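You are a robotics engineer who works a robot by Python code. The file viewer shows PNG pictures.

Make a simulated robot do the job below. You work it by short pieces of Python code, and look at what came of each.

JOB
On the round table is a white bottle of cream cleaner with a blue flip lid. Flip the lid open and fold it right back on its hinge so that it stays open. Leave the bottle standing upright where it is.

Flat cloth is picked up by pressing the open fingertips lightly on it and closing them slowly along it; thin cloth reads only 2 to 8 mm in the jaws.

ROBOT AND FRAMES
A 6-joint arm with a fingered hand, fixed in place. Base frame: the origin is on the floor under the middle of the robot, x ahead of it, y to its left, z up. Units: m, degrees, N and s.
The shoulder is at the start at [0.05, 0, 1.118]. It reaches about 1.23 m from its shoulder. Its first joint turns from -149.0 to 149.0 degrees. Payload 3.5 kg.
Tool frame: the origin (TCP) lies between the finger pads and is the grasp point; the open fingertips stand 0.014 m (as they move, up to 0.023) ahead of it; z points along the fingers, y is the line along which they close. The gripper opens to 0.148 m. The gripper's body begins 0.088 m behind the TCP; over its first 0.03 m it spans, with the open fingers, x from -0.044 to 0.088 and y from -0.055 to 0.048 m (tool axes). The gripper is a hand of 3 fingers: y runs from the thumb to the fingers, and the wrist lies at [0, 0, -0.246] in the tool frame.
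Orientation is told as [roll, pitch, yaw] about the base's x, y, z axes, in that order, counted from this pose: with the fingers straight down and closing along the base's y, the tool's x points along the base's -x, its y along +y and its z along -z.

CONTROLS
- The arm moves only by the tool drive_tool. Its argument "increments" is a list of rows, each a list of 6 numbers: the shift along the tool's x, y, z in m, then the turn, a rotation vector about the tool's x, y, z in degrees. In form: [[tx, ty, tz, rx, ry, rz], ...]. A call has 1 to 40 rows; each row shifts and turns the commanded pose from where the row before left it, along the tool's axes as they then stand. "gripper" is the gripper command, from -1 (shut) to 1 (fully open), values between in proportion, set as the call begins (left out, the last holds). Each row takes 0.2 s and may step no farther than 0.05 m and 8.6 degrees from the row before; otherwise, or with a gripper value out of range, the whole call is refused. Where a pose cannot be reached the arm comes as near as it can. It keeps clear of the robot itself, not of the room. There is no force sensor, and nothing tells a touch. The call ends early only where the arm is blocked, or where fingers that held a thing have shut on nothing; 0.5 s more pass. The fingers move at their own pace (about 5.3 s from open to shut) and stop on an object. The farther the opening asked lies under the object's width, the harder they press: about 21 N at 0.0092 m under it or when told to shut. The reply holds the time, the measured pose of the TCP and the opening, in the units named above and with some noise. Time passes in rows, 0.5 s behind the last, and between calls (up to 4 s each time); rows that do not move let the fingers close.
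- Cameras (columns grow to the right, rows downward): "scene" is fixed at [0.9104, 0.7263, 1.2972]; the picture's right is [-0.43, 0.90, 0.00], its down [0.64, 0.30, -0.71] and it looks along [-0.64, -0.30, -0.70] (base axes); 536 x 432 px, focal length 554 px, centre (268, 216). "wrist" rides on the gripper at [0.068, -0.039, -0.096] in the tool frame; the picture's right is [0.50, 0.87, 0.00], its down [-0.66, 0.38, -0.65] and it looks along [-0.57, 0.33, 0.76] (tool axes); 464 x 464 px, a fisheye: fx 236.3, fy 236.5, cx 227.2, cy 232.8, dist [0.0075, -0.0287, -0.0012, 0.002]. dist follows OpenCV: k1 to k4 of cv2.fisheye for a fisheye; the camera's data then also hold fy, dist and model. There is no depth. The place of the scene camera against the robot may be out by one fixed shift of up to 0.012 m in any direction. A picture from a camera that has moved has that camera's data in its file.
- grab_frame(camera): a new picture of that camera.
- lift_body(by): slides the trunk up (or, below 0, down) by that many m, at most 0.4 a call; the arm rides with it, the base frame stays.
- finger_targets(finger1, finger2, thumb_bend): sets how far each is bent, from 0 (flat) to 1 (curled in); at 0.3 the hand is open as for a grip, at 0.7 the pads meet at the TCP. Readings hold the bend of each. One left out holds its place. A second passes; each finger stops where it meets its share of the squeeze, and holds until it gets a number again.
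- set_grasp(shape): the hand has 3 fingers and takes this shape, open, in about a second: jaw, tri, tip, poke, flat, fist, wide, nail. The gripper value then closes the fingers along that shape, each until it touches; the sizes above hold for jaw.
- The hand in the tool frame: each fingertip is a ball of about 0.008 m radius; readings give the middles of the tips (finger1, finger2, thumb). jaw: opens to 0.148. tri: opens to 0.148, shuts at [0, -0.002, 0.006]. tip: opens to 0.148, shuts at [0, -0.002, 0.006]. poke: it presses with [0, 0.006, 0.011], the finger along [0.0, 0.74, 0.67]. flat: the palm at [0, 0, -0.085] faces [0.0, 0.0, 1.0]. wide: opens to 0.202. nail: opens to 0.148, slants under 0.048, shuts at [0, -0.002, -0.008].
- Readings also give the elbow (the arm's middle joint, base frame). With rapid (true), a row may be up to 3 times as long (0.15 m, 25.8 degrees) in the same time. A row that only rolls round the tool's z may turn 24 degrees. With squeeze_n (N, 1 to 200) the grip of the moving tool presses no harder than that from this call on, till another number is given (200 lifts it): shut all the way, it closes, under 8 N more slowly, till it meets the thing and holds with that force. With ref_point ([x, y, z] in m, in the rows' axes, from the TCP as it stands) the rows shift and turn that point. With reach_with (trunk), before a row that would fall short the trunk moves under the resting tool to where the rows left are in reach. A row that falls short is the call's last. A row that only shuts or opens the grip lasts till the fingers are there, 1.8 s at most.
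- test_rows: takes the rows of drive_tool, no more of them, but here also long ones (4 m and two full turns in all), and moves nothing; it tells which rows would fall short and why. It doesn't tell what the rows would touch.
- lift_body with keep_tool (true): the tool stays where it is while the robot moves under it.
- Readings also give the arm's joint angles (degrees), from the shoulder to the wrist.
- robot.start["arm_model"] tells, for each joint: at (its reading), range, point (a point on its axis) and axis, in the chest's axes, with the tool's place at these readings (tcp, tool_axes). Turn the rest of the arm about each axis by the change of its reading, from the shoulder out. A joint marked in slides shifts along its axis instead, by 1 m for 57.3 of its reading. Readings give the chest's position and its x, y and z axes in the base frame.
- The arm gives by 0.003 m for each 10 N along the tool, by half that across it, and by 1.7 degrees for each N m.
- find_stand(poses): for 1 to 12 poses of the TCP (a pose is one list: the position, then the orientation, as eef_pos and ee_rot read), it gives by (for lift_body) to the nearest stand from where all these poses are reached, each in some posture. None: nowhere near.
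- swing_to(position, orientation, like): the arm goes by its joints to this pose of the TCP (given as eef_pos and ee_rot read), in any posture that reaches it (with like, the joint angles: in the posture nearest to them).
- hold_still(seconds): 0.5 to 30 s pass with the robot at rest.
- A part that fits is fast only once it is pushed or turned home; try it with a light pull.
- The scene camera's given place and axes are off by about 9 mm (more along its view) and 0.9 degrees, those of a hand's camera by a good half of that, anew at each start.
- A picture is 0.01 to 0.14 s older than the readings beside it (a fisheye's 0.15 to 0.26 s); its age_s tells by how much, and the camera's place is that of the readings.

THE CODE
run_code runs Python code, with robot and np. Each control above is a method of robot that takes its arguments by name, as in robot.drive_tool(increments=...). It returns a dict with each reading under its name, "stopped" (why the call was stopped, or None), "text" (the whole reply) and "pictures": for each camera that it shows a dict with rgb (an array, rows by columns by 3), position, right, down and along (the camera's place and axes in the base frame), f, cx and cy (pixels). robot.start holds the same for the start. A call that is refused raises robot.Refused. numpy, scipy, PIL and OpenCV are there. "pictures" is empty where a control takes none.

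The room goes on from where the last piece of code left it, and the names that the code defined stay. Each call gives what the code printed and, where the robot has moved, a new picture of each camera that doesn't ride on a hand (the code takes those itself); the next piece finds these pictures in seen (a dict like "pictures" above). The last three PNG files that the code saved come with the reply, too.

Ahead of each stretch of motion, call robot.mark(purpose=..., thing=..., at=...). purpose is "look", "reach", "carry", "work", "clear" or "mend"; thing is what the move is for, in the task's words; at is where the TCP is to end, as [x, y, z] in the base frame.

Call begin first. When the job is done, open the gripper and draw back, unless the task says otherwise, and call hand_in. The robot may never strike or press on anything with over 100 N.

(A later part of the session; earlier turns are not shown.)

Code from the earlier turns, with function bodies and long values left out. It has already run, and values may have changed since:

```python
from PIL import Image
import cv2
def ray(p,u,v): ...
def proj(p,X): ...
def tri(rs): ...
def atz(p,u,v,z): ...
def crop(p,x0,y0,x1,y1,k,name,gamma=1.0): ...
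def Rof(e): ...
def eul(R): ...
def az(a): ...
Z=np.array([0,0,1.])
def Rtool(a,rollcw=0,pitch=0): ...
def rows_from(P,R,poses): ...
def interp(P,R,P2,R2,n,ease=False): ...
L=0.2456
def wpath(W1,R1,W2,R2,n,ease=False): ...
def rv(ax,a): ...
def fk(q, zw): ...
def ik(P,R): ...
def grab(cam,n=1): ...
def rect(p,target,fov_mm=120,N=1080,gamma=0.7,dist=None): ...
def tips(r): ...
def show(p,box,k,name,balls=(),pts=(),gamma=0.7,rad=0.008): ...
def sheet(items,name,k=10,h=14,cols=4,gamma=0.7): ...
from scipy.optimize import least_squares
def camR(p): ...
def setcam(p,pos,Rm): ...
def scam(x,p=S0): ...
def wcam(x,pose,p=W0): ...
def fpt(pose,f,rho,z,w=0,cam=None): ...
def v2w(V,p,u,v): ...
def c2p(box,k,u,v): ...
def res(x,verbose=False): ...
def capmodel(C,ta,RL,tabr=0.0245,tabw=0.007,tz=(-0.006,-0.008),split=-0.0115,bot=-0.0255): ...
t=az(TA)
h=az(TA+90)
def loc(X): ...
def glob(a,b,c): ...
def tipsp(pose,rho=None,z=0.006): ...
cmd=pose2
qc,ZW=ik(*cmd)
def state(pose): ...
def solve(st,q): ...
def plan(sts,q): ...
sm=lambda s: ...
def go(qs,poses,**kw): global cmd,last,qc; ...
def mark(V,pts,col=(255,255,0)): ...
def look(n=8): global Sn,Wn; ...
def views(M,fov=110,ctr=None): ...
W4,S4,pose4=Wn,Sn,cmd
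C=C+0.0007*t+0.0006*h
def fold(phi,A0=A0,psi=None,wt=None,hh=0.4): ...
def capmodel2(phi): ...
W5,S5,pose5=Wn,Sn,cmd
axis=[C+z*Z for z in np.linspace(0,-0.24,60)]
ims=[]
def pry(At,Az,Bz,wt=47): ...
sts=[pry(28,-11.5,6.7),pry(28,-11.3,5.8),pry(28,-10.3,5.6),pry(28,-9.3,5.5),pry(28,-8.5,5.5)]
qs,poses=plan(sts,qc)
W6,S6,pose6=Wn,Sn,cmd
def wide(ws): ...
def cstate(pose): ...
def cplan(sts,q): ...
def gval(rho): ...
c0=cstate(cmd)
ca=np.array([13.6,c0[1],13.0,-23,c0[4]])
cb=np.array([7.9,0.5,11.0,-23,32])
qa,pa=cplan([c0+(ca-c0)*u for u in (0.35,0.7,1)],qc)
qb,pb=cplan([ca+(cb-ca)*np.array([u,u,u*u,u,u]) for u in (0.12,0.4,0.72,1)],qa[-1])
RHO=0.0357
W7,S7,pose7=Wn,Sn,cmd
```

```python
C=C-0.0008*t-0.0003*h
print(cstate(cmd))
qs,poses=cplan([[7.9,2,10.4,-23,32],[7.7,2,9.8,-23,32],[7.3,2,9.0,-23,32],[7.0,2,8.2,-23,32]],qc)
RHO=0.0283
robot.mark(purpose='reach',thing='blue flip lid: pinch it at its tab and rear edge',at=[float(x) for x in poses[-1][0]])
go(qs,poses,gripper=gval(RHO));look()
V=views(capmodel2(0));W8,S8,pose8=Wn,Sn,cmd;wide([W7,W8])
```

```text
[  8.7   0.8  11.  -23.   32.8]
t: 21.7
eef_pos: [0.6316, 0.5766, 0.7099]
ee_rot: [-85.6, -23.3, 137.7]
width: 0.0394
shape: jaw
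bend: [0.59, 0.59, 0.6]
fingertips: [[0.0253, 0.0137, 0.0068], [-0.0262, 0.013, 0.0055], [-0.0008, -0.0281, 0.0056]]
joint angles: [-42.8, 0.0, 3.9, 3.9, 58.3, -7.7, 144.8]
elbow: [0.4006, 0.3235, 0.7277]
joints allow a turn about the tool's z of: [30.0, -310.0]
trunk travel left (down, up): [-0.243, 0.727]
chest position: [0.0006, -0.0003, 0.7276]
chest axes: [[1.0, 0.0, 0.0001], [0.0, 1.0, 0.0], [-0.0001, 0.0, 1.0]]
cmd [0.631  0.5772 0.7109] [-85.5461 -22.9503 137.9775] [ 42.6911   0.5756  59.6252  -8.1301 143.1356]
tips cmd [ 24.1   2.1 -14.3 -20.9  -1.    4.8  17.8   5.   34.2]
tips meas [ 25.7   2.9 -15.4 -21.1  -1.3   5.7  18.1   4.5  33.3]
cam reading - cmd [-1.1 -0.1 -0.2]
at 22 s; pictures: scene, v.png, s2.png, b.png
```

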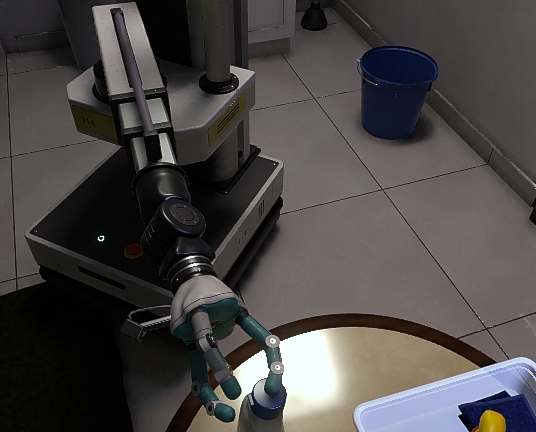

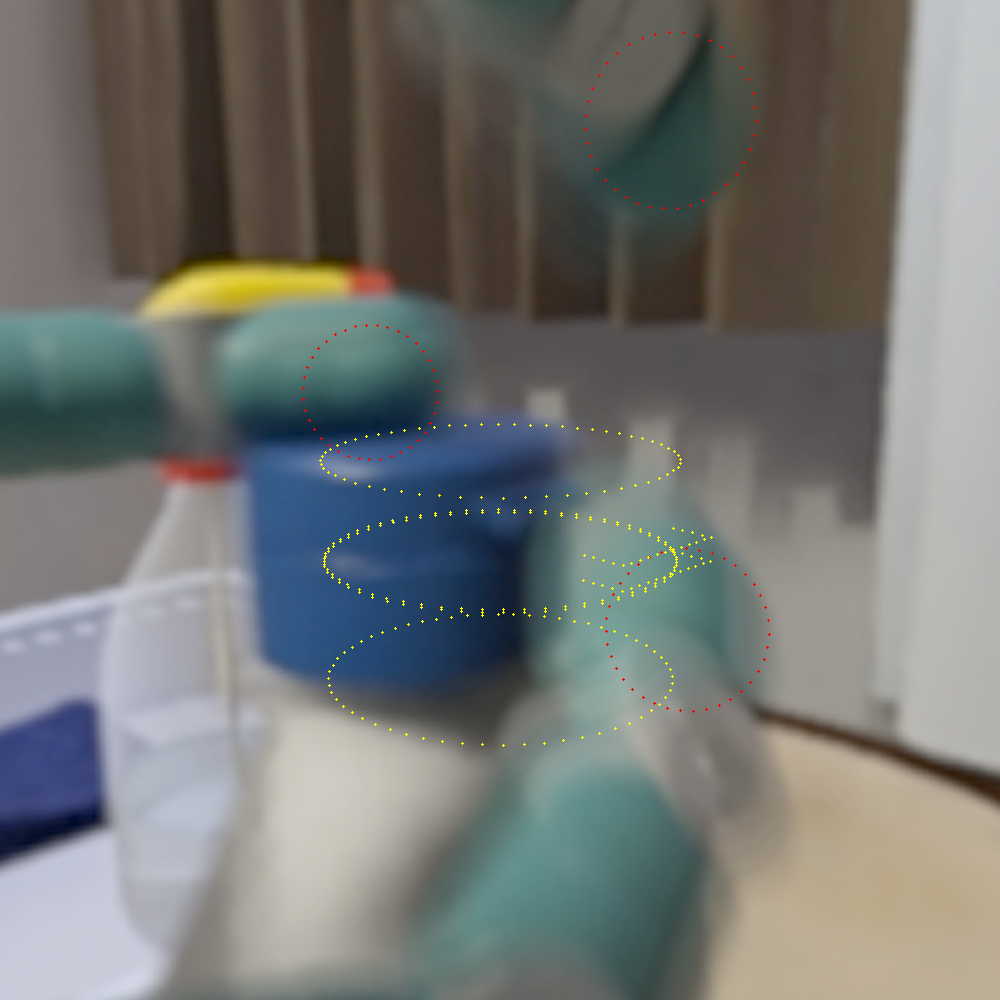

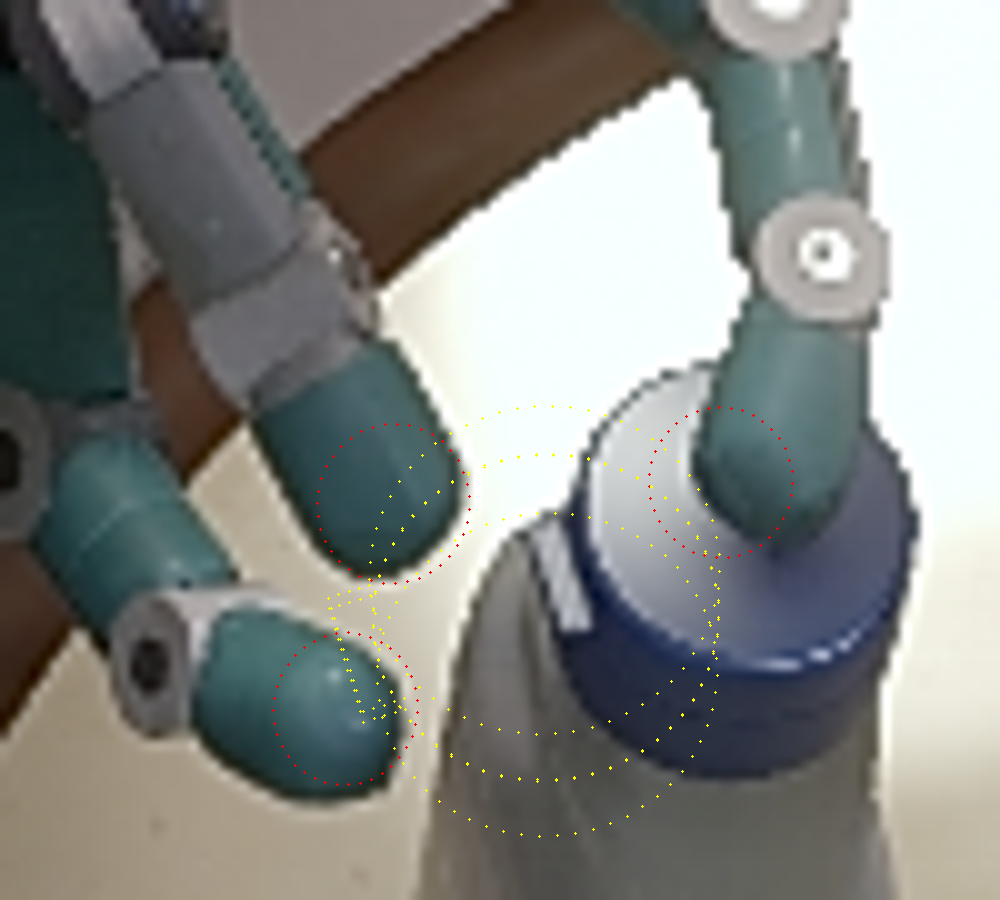

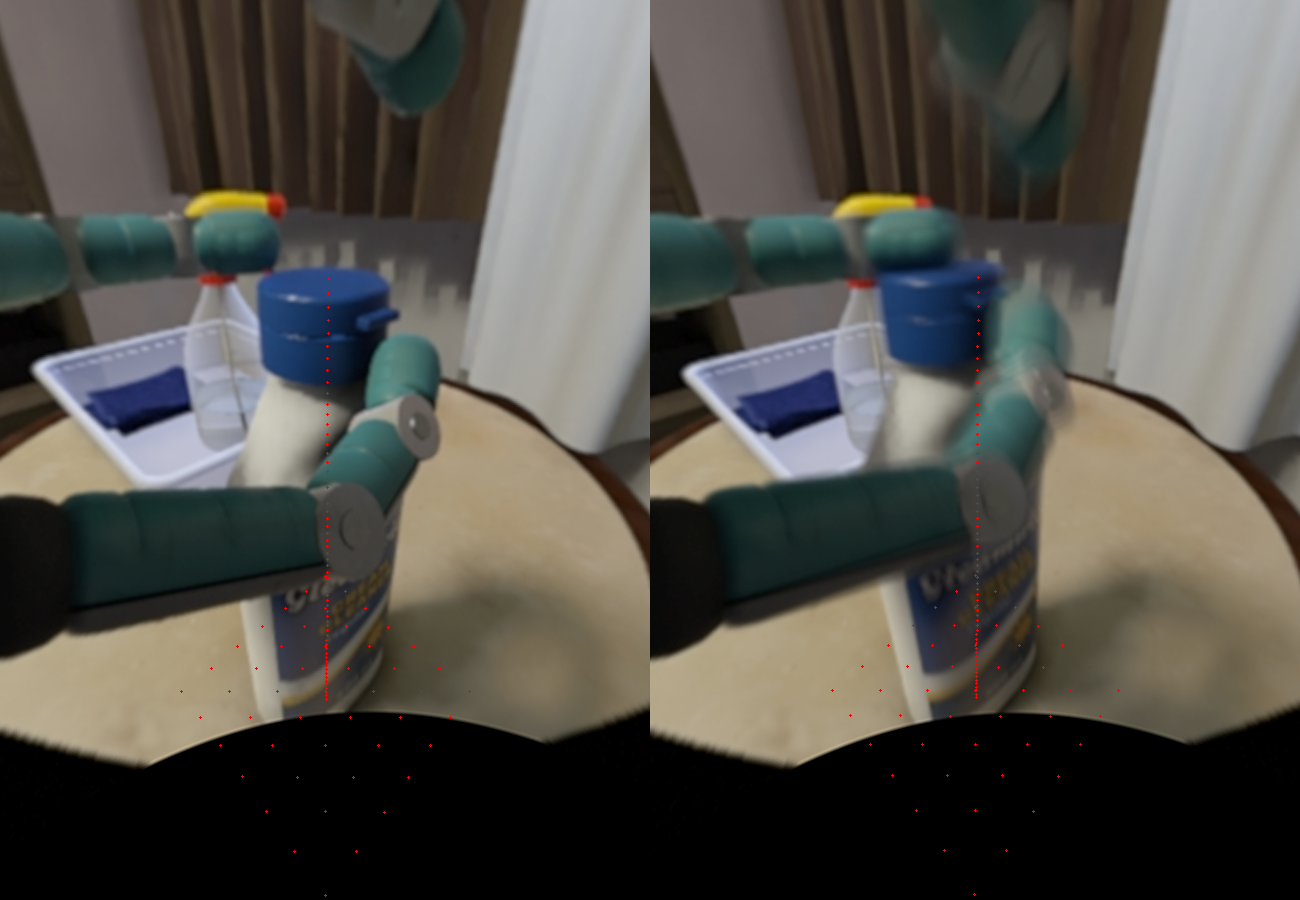

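```python
look(6);W9,S9=Wn,Sn
V=views(capmodel2(0),fov=130);wide([W7,W9])
```

```text
cam reading - cmd [-1.2 -0.1 -0.3]
at 22 s; pictures: v.png, s2.png, b.png
```

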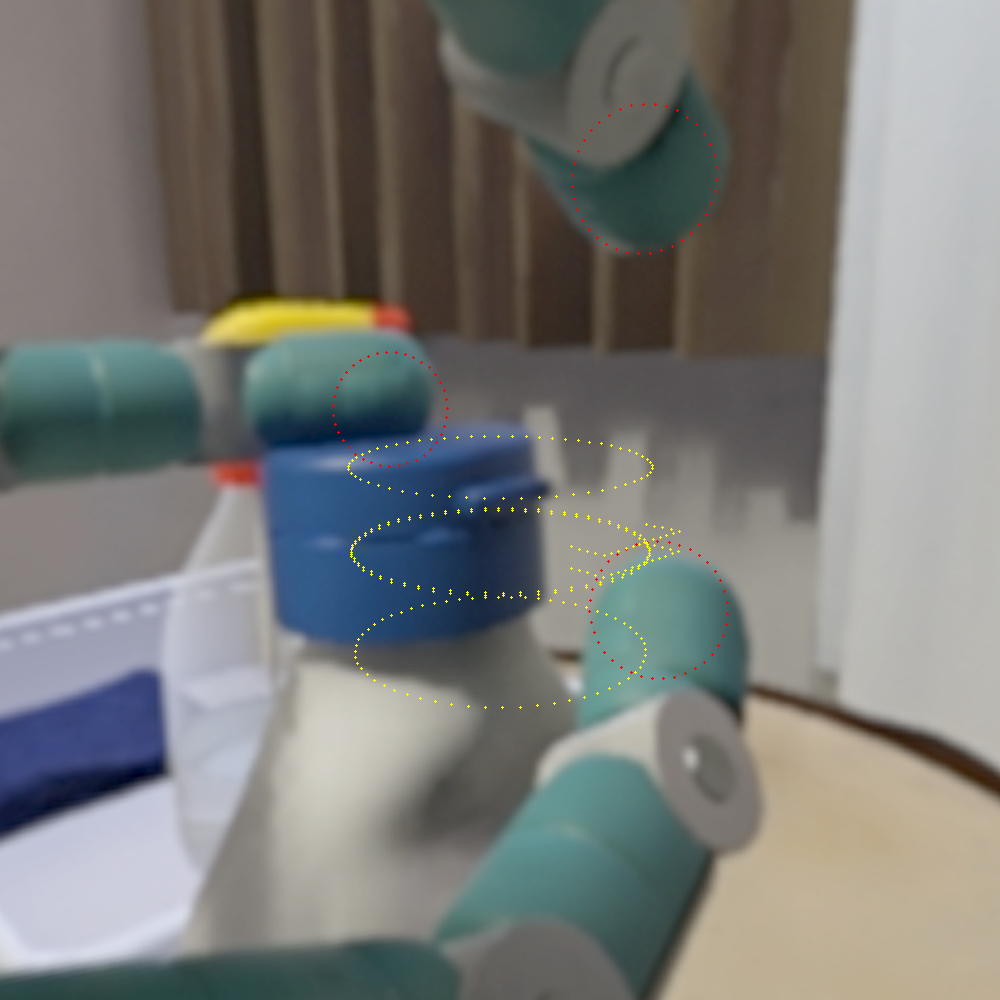

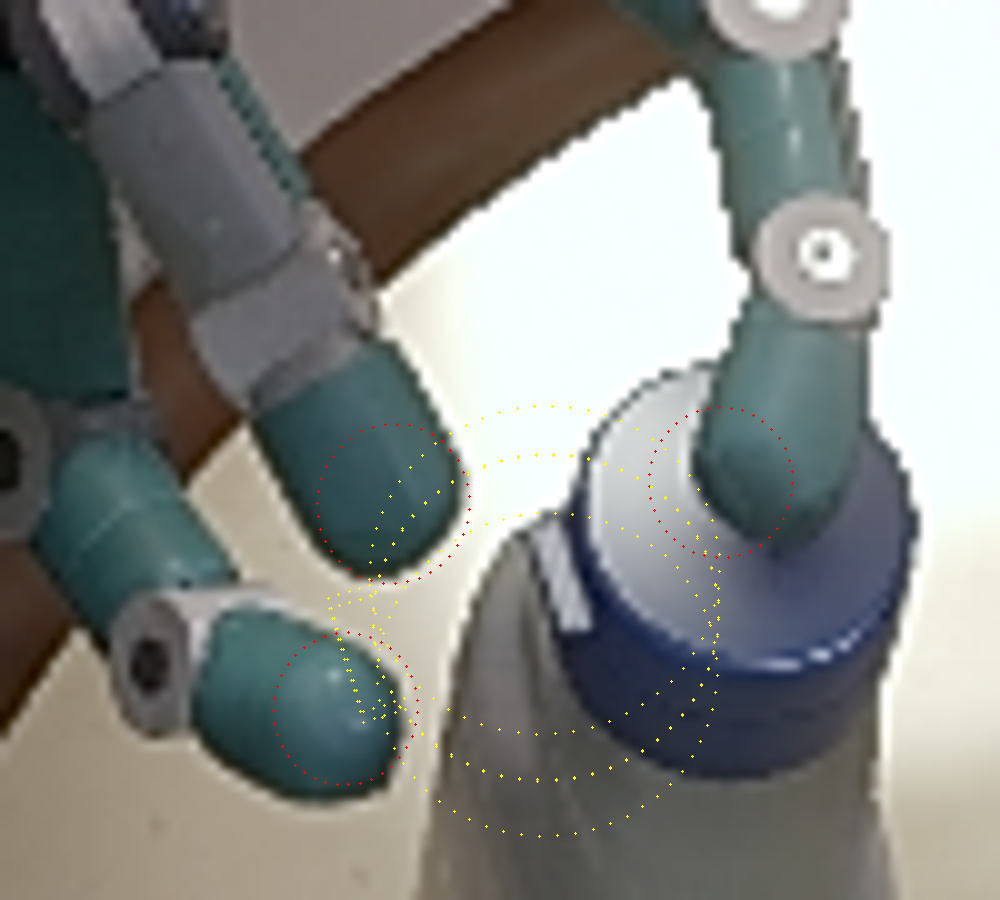

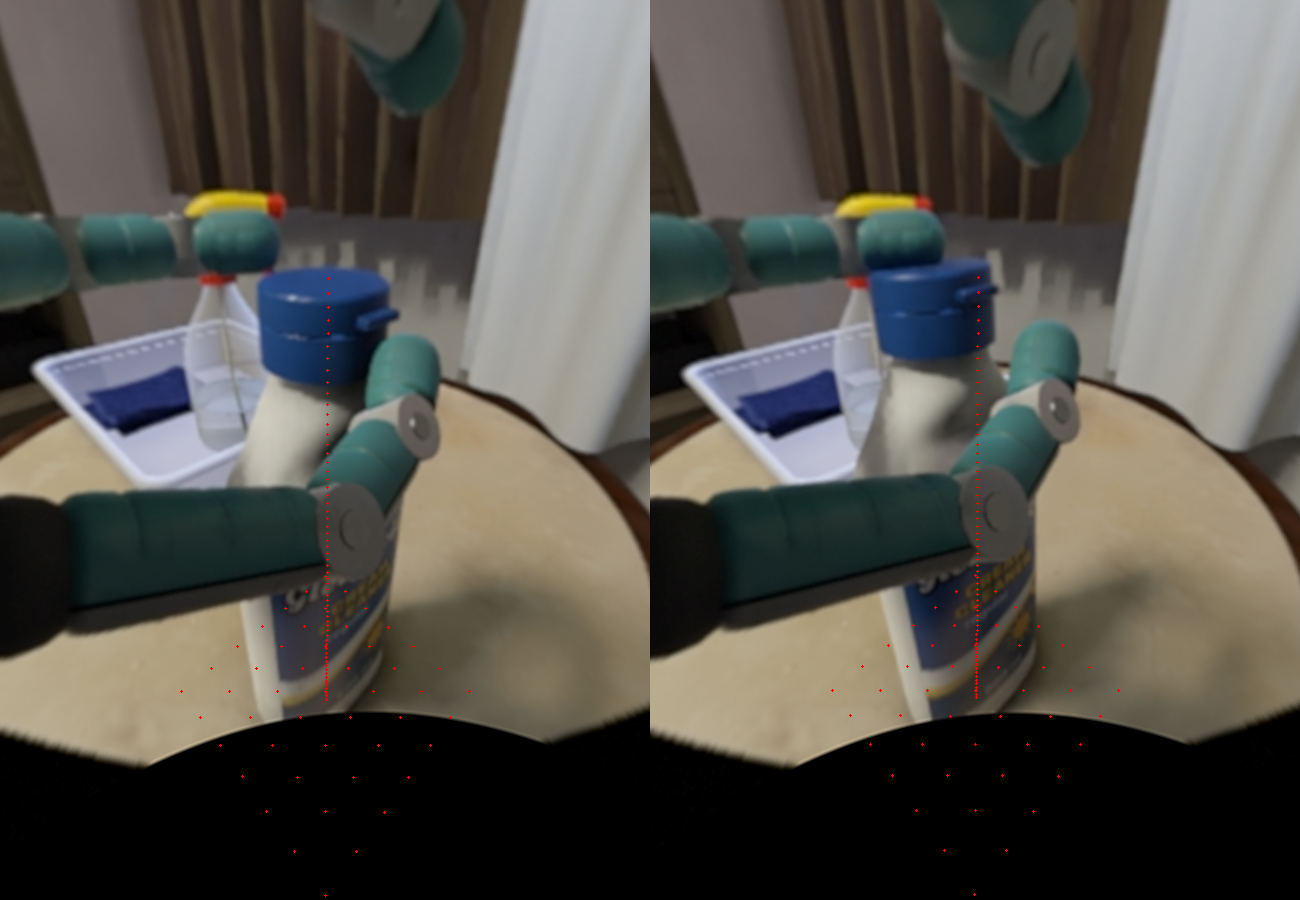

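```python
c0=cstate(cmd);print(c0,loc(atz(S9,268.7,393.0,C[2]+0.0006)-atz(S9,249.1,398.6,C[2])+C))
sts=[c0+np.array([dt,-0.8*dt/23,dz,0,dt]) for dt,dz in ((2,0),(6,0),(11,0),(16,0),(20,0),(22.5,0.3),(23,2),(23,4),(23,6))]
qs,poses=cplan(sts,qc);print(qs)
robot.mark(purpose='mend',thing='bottle of cream cleaner: stand it upright again',at=[float(x) for x in poses[-1][0]])
go(qs,poses);look()
V=views(capmodel2(0));W10,S10=Wn,Sn;wide([W7,W10])
```

```text
[  7.    2.    8.2 -23.   32. ] [[-22.7   0.8   0.6]]
[[ 42.4919   0.5756  60.3155  -8.3025 142.4381]
 [ 42.0935   0.5756  61.613   -8.6509 141.1263]
 [ 41.5955   0.5756  63.0936  -9.092  139.6278]
 [ 41.0976   0.5757  64.4355  -9.5387 138.2679]
 [ 40.6993   0.5757  65.4209  -9.8995 137.2682]
 [ 40.4503   0.5758  66.3576 -10.0987 136.3253]
 [ 40.3999   0.5757  68.5198  -9.996  134.1778]
 [ 40.3991   0.5756  71.0062  -9.8383 131.712 ]
 [ 40.3985   0.5755  73.5672  -9.6997 129.1728]]
t: 24.3
eef_pos: [0.6464, 0.5579, 0.7166]
ee_rot: [-87.1, -23.2, 138.5]
width: 0.041
shape: jaw
bend: [0.59, 0.59, 0.59]
fingertips: [[0.0254, 0.0147, 0.0063], [-0.0227, 0.0163, 0.005], [-0.0008, -0.0281, 0.0056]]
joint angles: [-40.4, 0.0, 3.9, 3.9, 73.8, -9.6, 129.2]
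elbow: [0.4131, 0.3087, 0.7285]
joints allow a turn about the tool's z of: [40.0, -300.0]
trunk travel left (down, up): [-0.243, 0.727]
chest position: [0.0006, -0.0002, 0.7275]
chest axes: [[1.0, 0.0, 0.0001], [0.0, 1.0, -0.0001], [-0.0001, 0.0001, 1.0]]
cmd [0.6464 0.5601 0.7168] [-87.0334 -22.935  138.5521] [ 40.3985   0.5755  73.5672  -9.6997 129.1728]
tips cmd [47.1  1.8 -8.4  2.1 -1.8 10.7 40.9  3.5 40.2]
tips meas [49.1  0.6 -9.5  4.6 -4.3  8.  41.8  1.5 40.1]
cam reading - cmd [-1.  -1.2  0.7]
at 24 s; pictures: scene, v.png, s2.png, b.png
```

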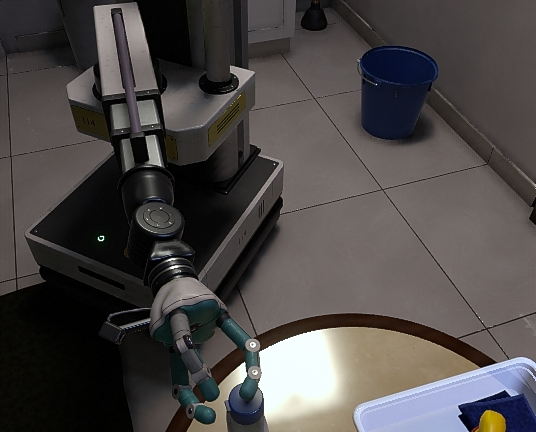

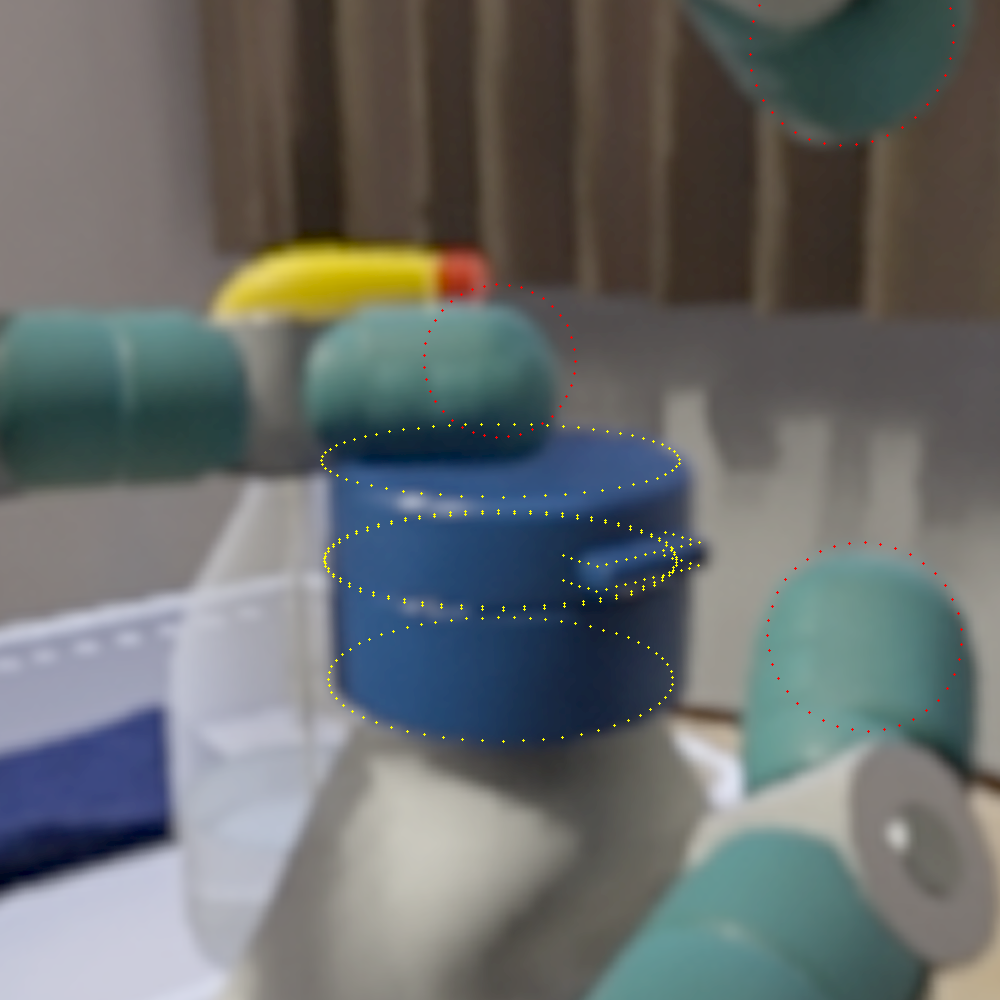

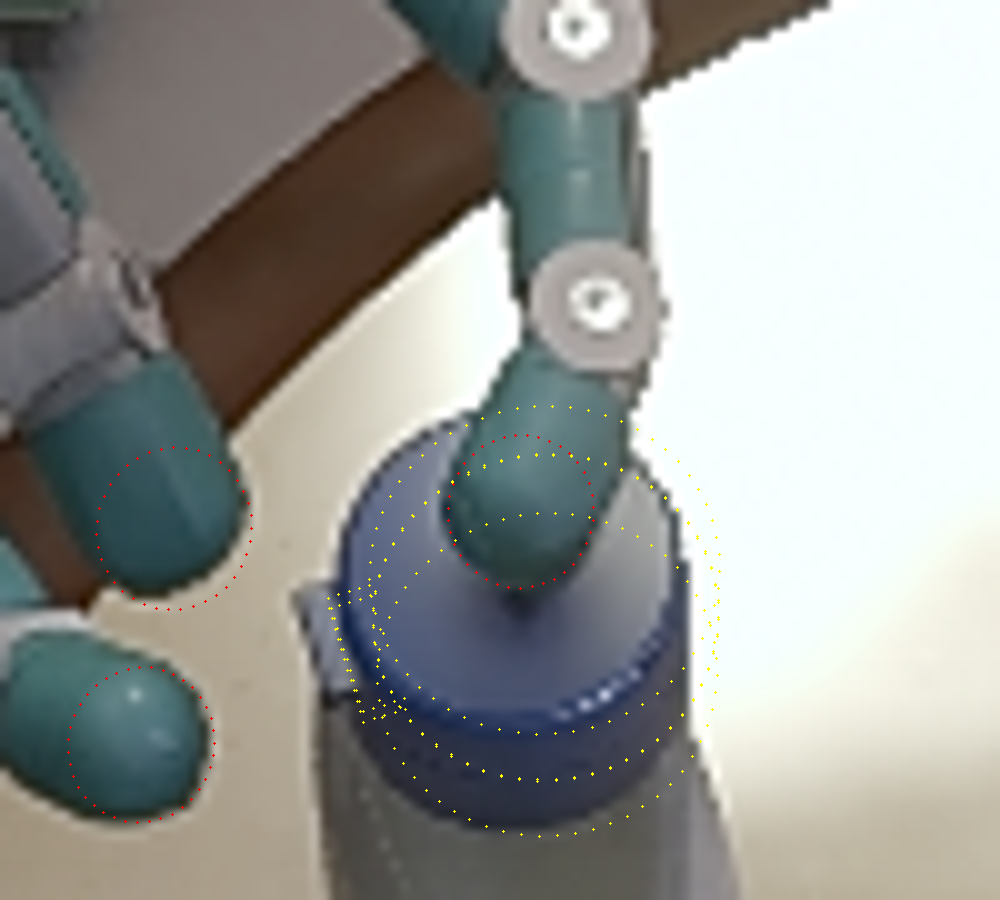

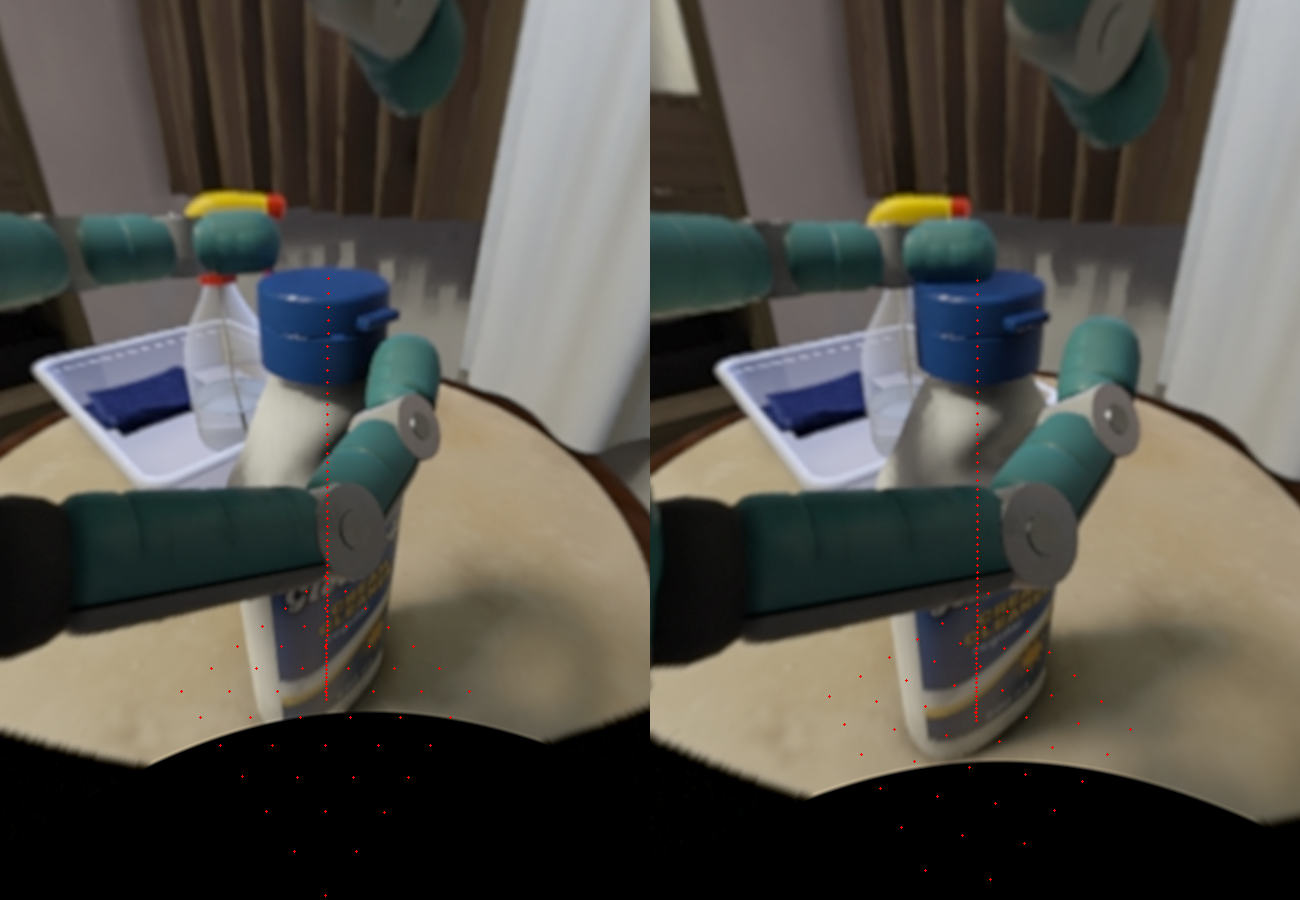

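```python
look(2);V=views(capmodel2(0));import shutil;shutil.copy('v.png','v0.png')
c0=cstate(cmd)
qs,poses=cplan([c0+np.array([0,0,1.2,0.5,0]),c0+np.array([0,0,2.4,1,0]),c0+np.array([-0.5,0,3.5,1.5,-0.5])],qc)
RHO=0.0368
go(qs,poses,gripper=gval(RHO));look()
V=views(capmodel2(0));W11,S11=Wn,Sn
```

```text
cam reading - cmd [-1.  -1.2  0.7]
t: 25.2
eef_pos: [0.6466, 0.5603, 0.7198]
ee_rot: [-88.0, -21.6, 138.8]
width: 0.0576
shape: jaw
bend: [0.54, 0.54, 0.55]
fingertips: [[0.0318, 0.0185, 0.0059], [-0.0339, 0.0188, 0.0063], [0.0002, -0.0374, 0.0061]]
joint angles: [-40.4, 0.0, 3.8, 3.8, 78.4, -9.4, 123.1]
elbow: [0.4131, 0.3087, 0.7285]
joints allow a turn about the tool's z of: [50.0, -290.0]
trunk travel left (down, up): [-0.243, 0.727]
chest position: [0.0007, -0.0002, 0.7276]
chest axes: [[1.0, -0.0001, 0.0], [0.0001, 1.0, -0.0001], [0.0, 0.0001, 1.0]]
cmd [0.646  0.5604 0.7202] [-87.9221 -21.4272 138.9464] [ 40.4473   0.5753  78.1457  -9.4567 123.1377]
tips cmd [ 52.4   2.5 -11.1  -6.7  -2.6  12.2  42.8   3.7  51.9]
tips meas [ 52.8   2.7 -11.6  -8.3  -2.1  12.3  43.8   4.1  52. ]
cam reading - cmd [-0.7 -1.2  0.6]
at 25 s; pictures: scene, v0.png, v.png, s2.png
```

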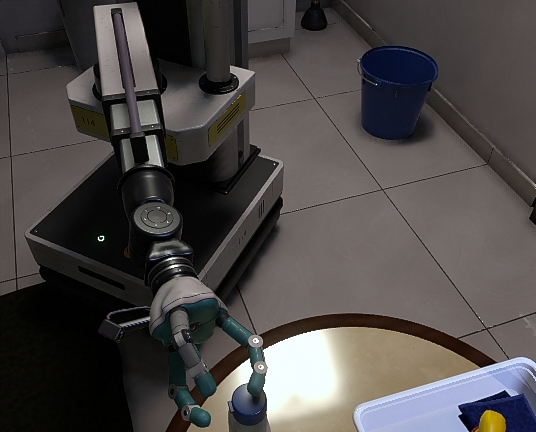

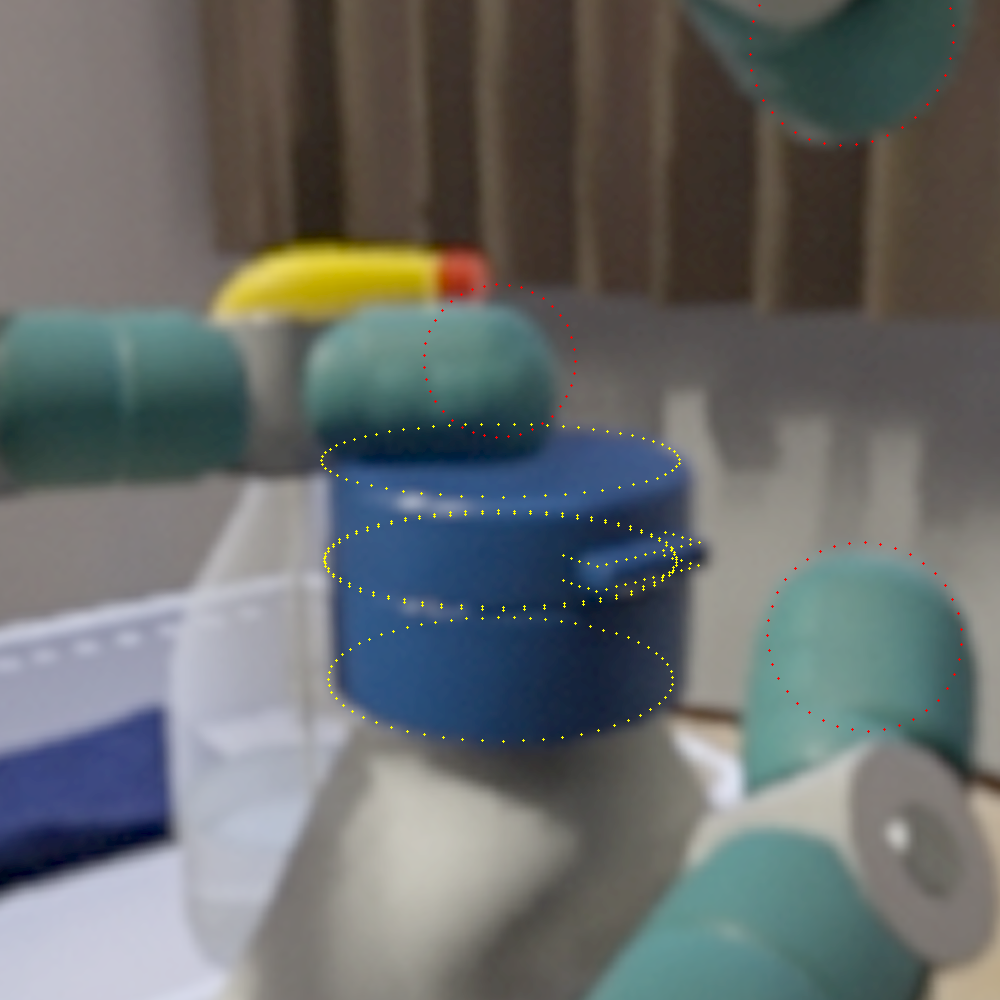

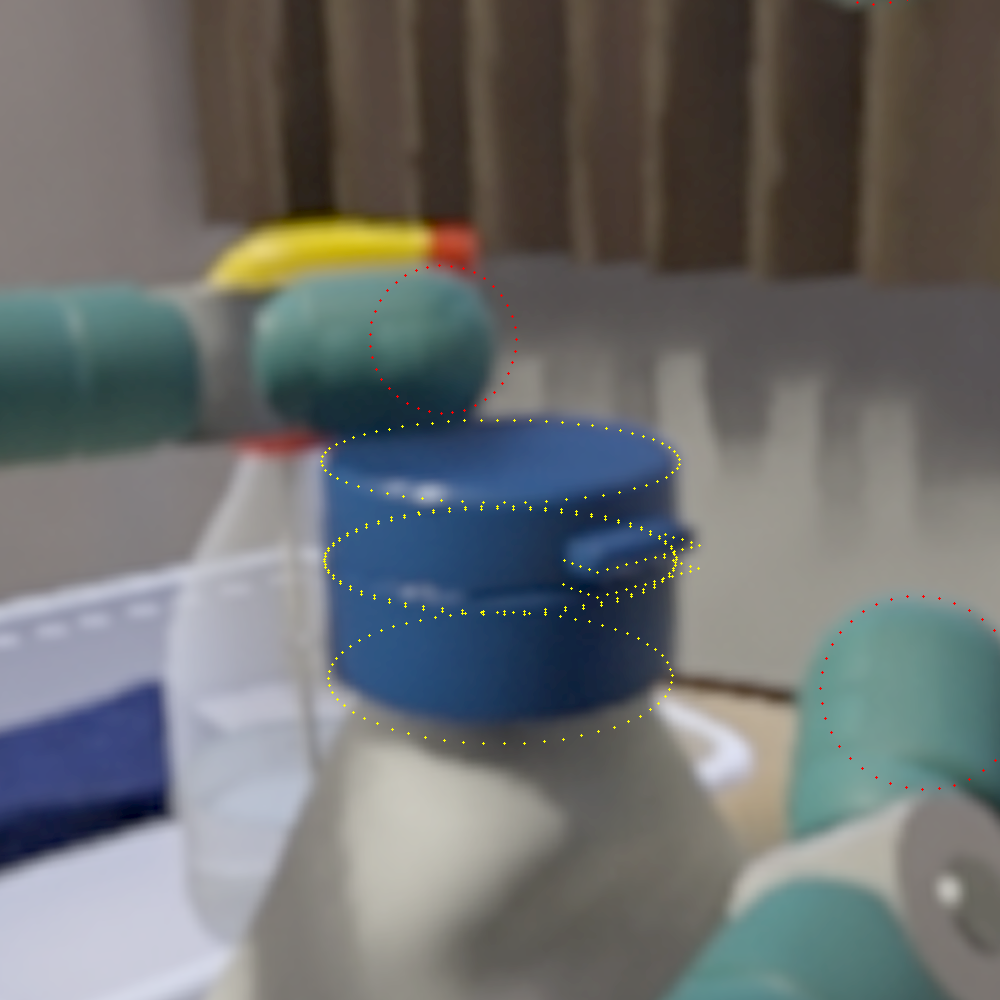

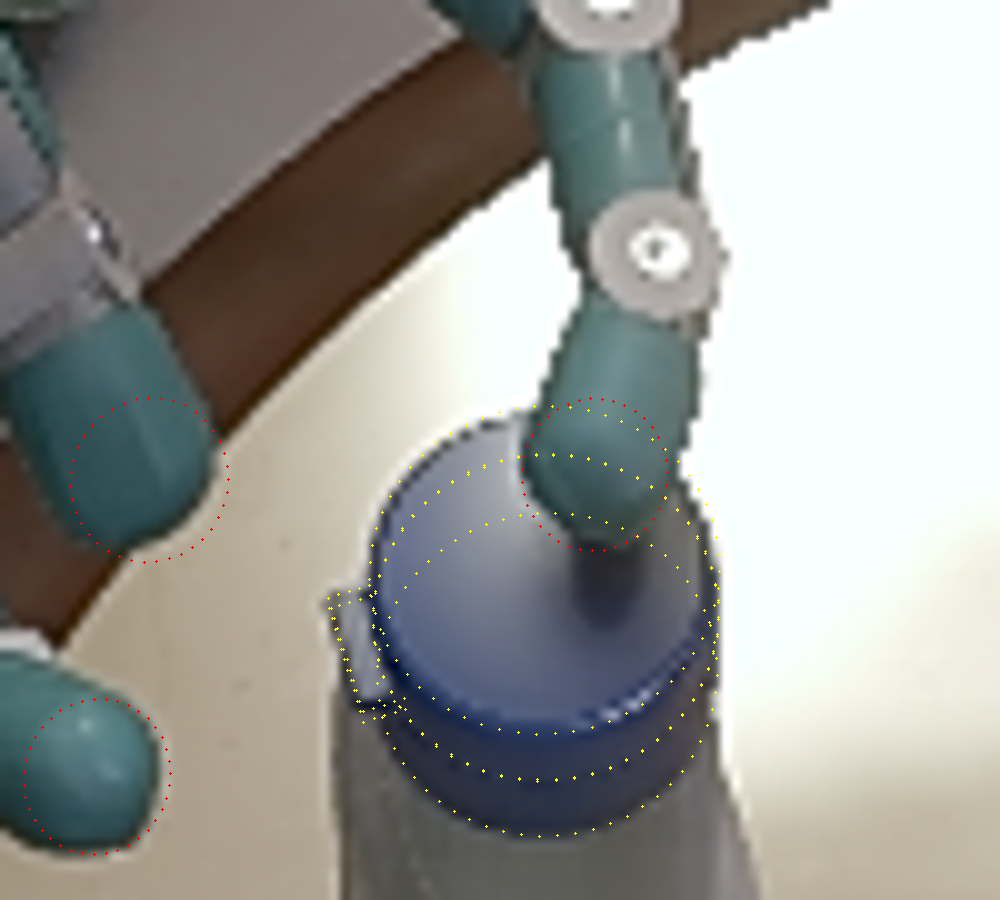

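```python
c0=cstate(cmd);print(c0)
sts=[[25,1.4,17.8,-21,50],[18,1.6,17.8,-20.5,44],[12,1.8,17.3,-20,38],[8.3,2,14.8,-19.7,34.5],[6.5,2,11.6,-19.5,32.6],[5.9,2,9.6,-19.5,32]]
qs,poses=cplan(sts,qc)
for q,po in zip(qs,poses): print(q,loc(tipsp(po,0.0375))[:2].ravel())
robot.mark(purpose='reach',thing='blue flip lid: pinch it at its tab and rear edge',at=[float(x) for x in poses[-1][0]])
go(qs,poses,squeeze_n=6);look()
V=views(capmodel2(0));W12,S12,pose12=Wn,Sn,cmd
```

```text
[ 29.5   1.2  17.7 -21.5  54.5]
[ 40.8958   0.5752  77.7074  -9.0133 123.0853] [ 48.6   2.8 -11.3 -11.8  -2.5  11.9]
[ 41.4942   0.5752  77.1909  -8.6527 123.1019] [ 41.9   3.1 -11.1 -18.8  -2.4  11.6]
[ 42.0923   0.5752  75.4711  -8.0986 124.3271] [ 36.1   3.3 -11.4 -24.7  -2.2  10.8]
[ 42.4417   0.5754  70.9486  -7.9733 128.5305] [ 32.6   3.2 -13.7 -28.4  -2.1   8.1]
[ 42.6312   0.5755  65.5278  -8.048  133.7302] [ 30.9   2.9 -16.9 -30.1  -2.2   4.8]
[ 42.6912   0.5756  62.4438  -8.1953 136.801 ] [ 30.3   2.7 -18.8 -30.7  -2.3   2.8]
t: 27.1
eef_pos: [0.6297, 0.5778, 0.7126]
ee_rot: [-86.1, -19.4, 138.5]
width: 0.0573
shape: jaw
bend: [0.54, 0.54, 0.55]
fingertips: [[0.0318, 0.0185, 0.0059], [-0.0326, 0.0181, 0.0059], [0.0002, -0.0374, 0.0061]]
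joint angles: [-42.7, 0.0, 3.9, 3.9, 63.0, -8.1, 136.3]
elbow: [0.3984, 0.3254, 0.7301]
joints allow a turn about the tool's z of: [40.0, -310.0]
trunk travel left (down, up): [-0.243, 0.727]
chest position: [0.0007, -0.0002, 0.7276]
chest axes: [[1.0, 0.0, 0.0], [0.0, 1.0, -0.0001], [0.0, 0.0001, 1.0]]
cmd [0.6302 0.578  0.7123] [-85.9899 -19.4411 138.6307] [ 42.6912   0.5756  62.4438  -8.1953 136.801 ]
tips cmd [ 29.9   2.7 -18.3 -30.   -2.2   2.9  17.9   5.6  44.2]
tips meas [ 29.6   2.  -18.1 -30.9  -2.7   3.7  18.    5.1  45. ]
cam reading - cmd [ 0.2 -0.8  0.8]
at 27 s; pictures: scene, v.png, s2.png
```

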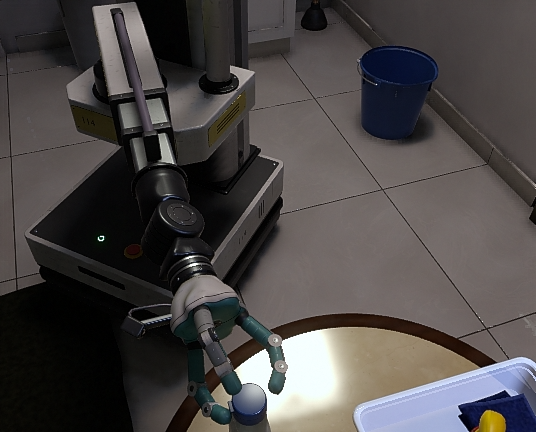

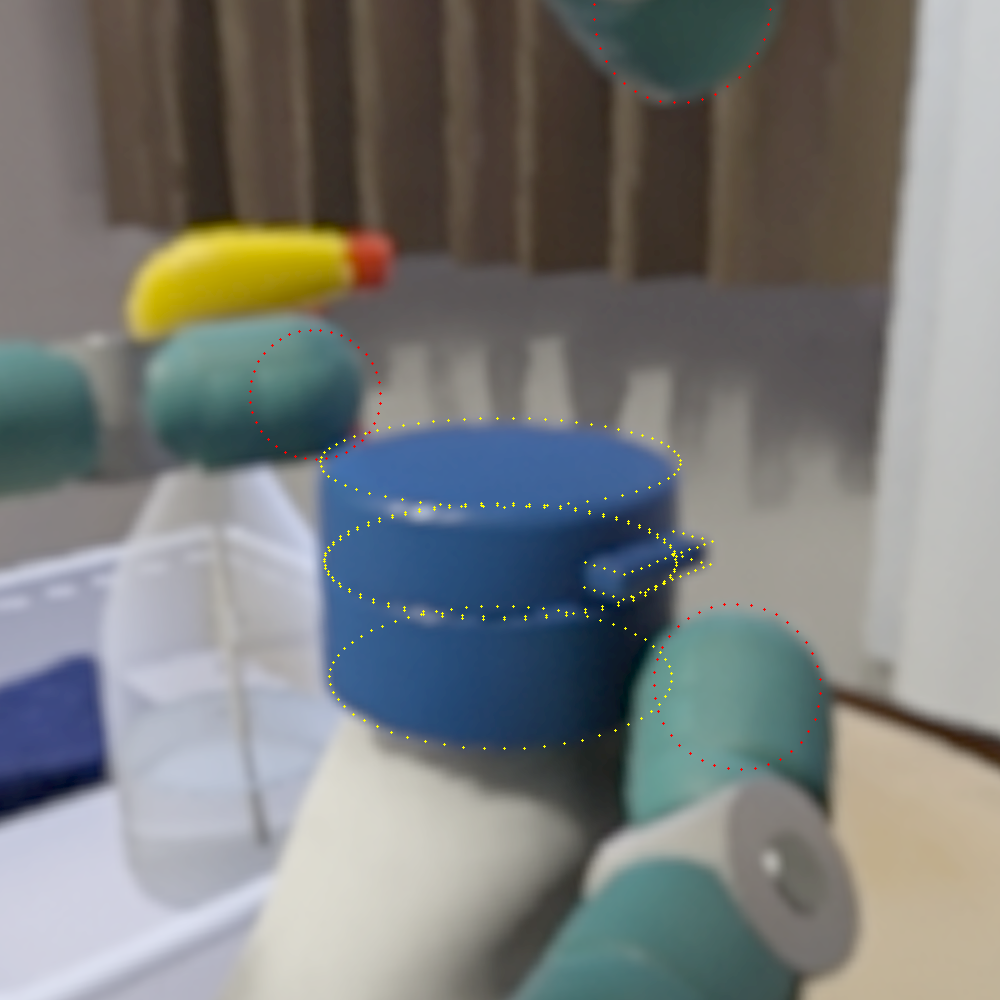

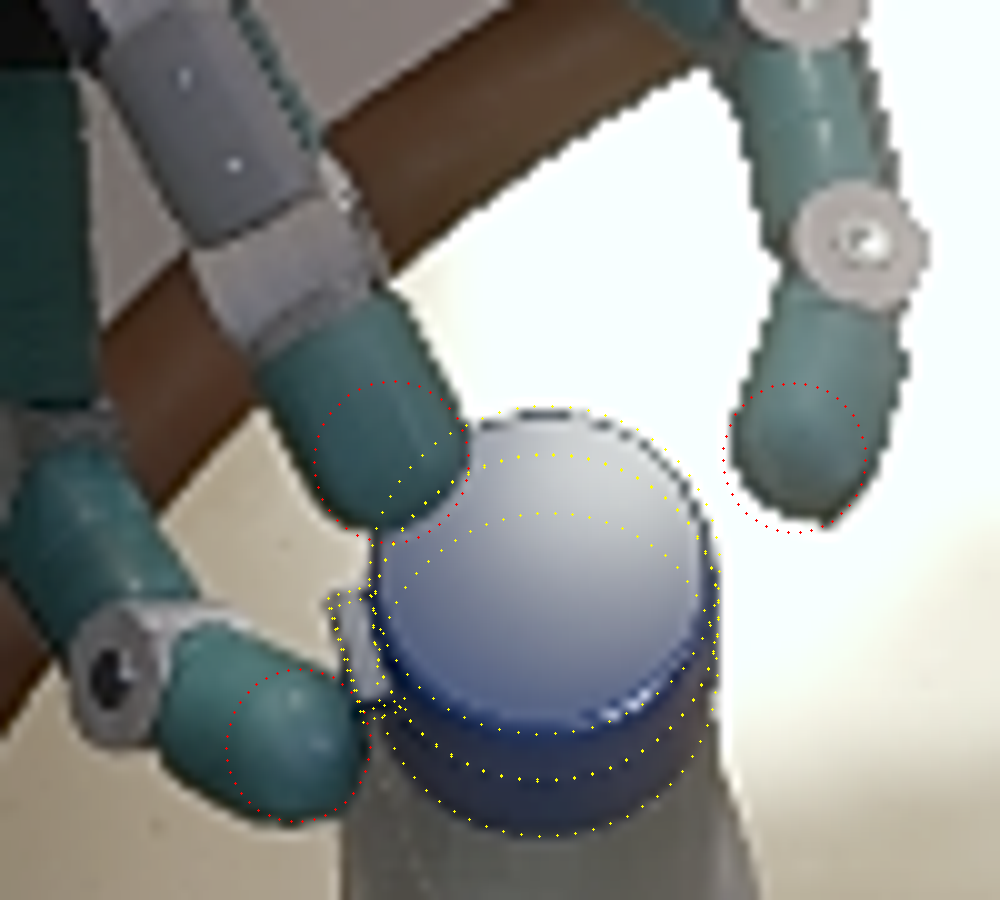

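```python
qs,poses=cplan([[5.6,2.2,9.0,-18.6,30]],qc);go(qs,poses)
last=robot.finger_targets(finger1=0.577,finger2=0.577);print(last['text']);print(loc(tips(last)))
RHO=0.033
def rv_(): 
    global V
    look(4);V=views(capmodel2(0))
rv_()
```

```text
t: 27.8
eef_pos: [0.6284, 0.5765, 0.7122]
ee_rot: [-86.0, -18.7, 138.1]
width: 0.0573
shape: jaw
bend: [0.54, 0.54, 0.55]
fingertips: [[0.0318, 0.0185, 0.0059], [-0.0326, 0.0181, 0.0059], [0.0002, -0.0374, 0.0061]]
joint angles: [-43.0, 0.0, 3.8, 3.8, 59.2, -7.4, 139.4]
elbow: [0.3956, 0.3236, 0.7281]
joints allow a turn about the tool's z of: [30.0, -310.0]
trunk travel left (down, up): [-0.243, 0.727]
chest position: [0.0007, -0.0002, 0.7276]
chest axes: [[1.0, 0.0, 0.0], [0.0, 1.0, -0.0001], [0.0, 0.0001, 1.0]]
cmd [0.6301 0.5783 0.7117] [-85.8668 -18.5521 138.2612] [ 42.8903   0.5757  59.5407  -7.7467 138.8274]
tips cmd [ 30.    2.7 -18.5 -30.3  -1.8   1.7  17.    5.7  43.8]
tips meas [ 30.    0.  -18.2 -30.7  -4.3   2.9  17.7   3.2  44.8]
t: 28.6
eef_pos: [0.6285, 0.5764, 0.7122]
ee_rot: [-86.0, -18.8, 138.2]
width: 0.0453
shape: fingers
bend: [0.57, 0.57, 0.55]
fingertips: [[0.0285, 0.0155, 0.0059], [-0.0292, 0.0159, 0.0062], [0.0002, -0.0374, 0.0061]]
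joint angles: [-43.0, 0.0, 3.8, 3.8, 59.2, -7.4, 139.4]
elbow: [0.3956, 0.3236, 0.7281]
trunk travel left (down, up): [-0.243, 0.727]
chest position: [0.0007, -0.0002, 0.7276]
chest axes: [[1.0, 0.0, 0.0], [0.0, 1.0, -0.0001], [0.0, 0.0001, 1.0]]
[[ 27.9   0.1 -14.3]
 [-26.7  -3.6   3.9]
 [ 17.8   3.3  44.7]]
cam reading - cmd [-1.1 -1.9  0.8]
at 29 s; pictures: scene, v.png, s2.png
```

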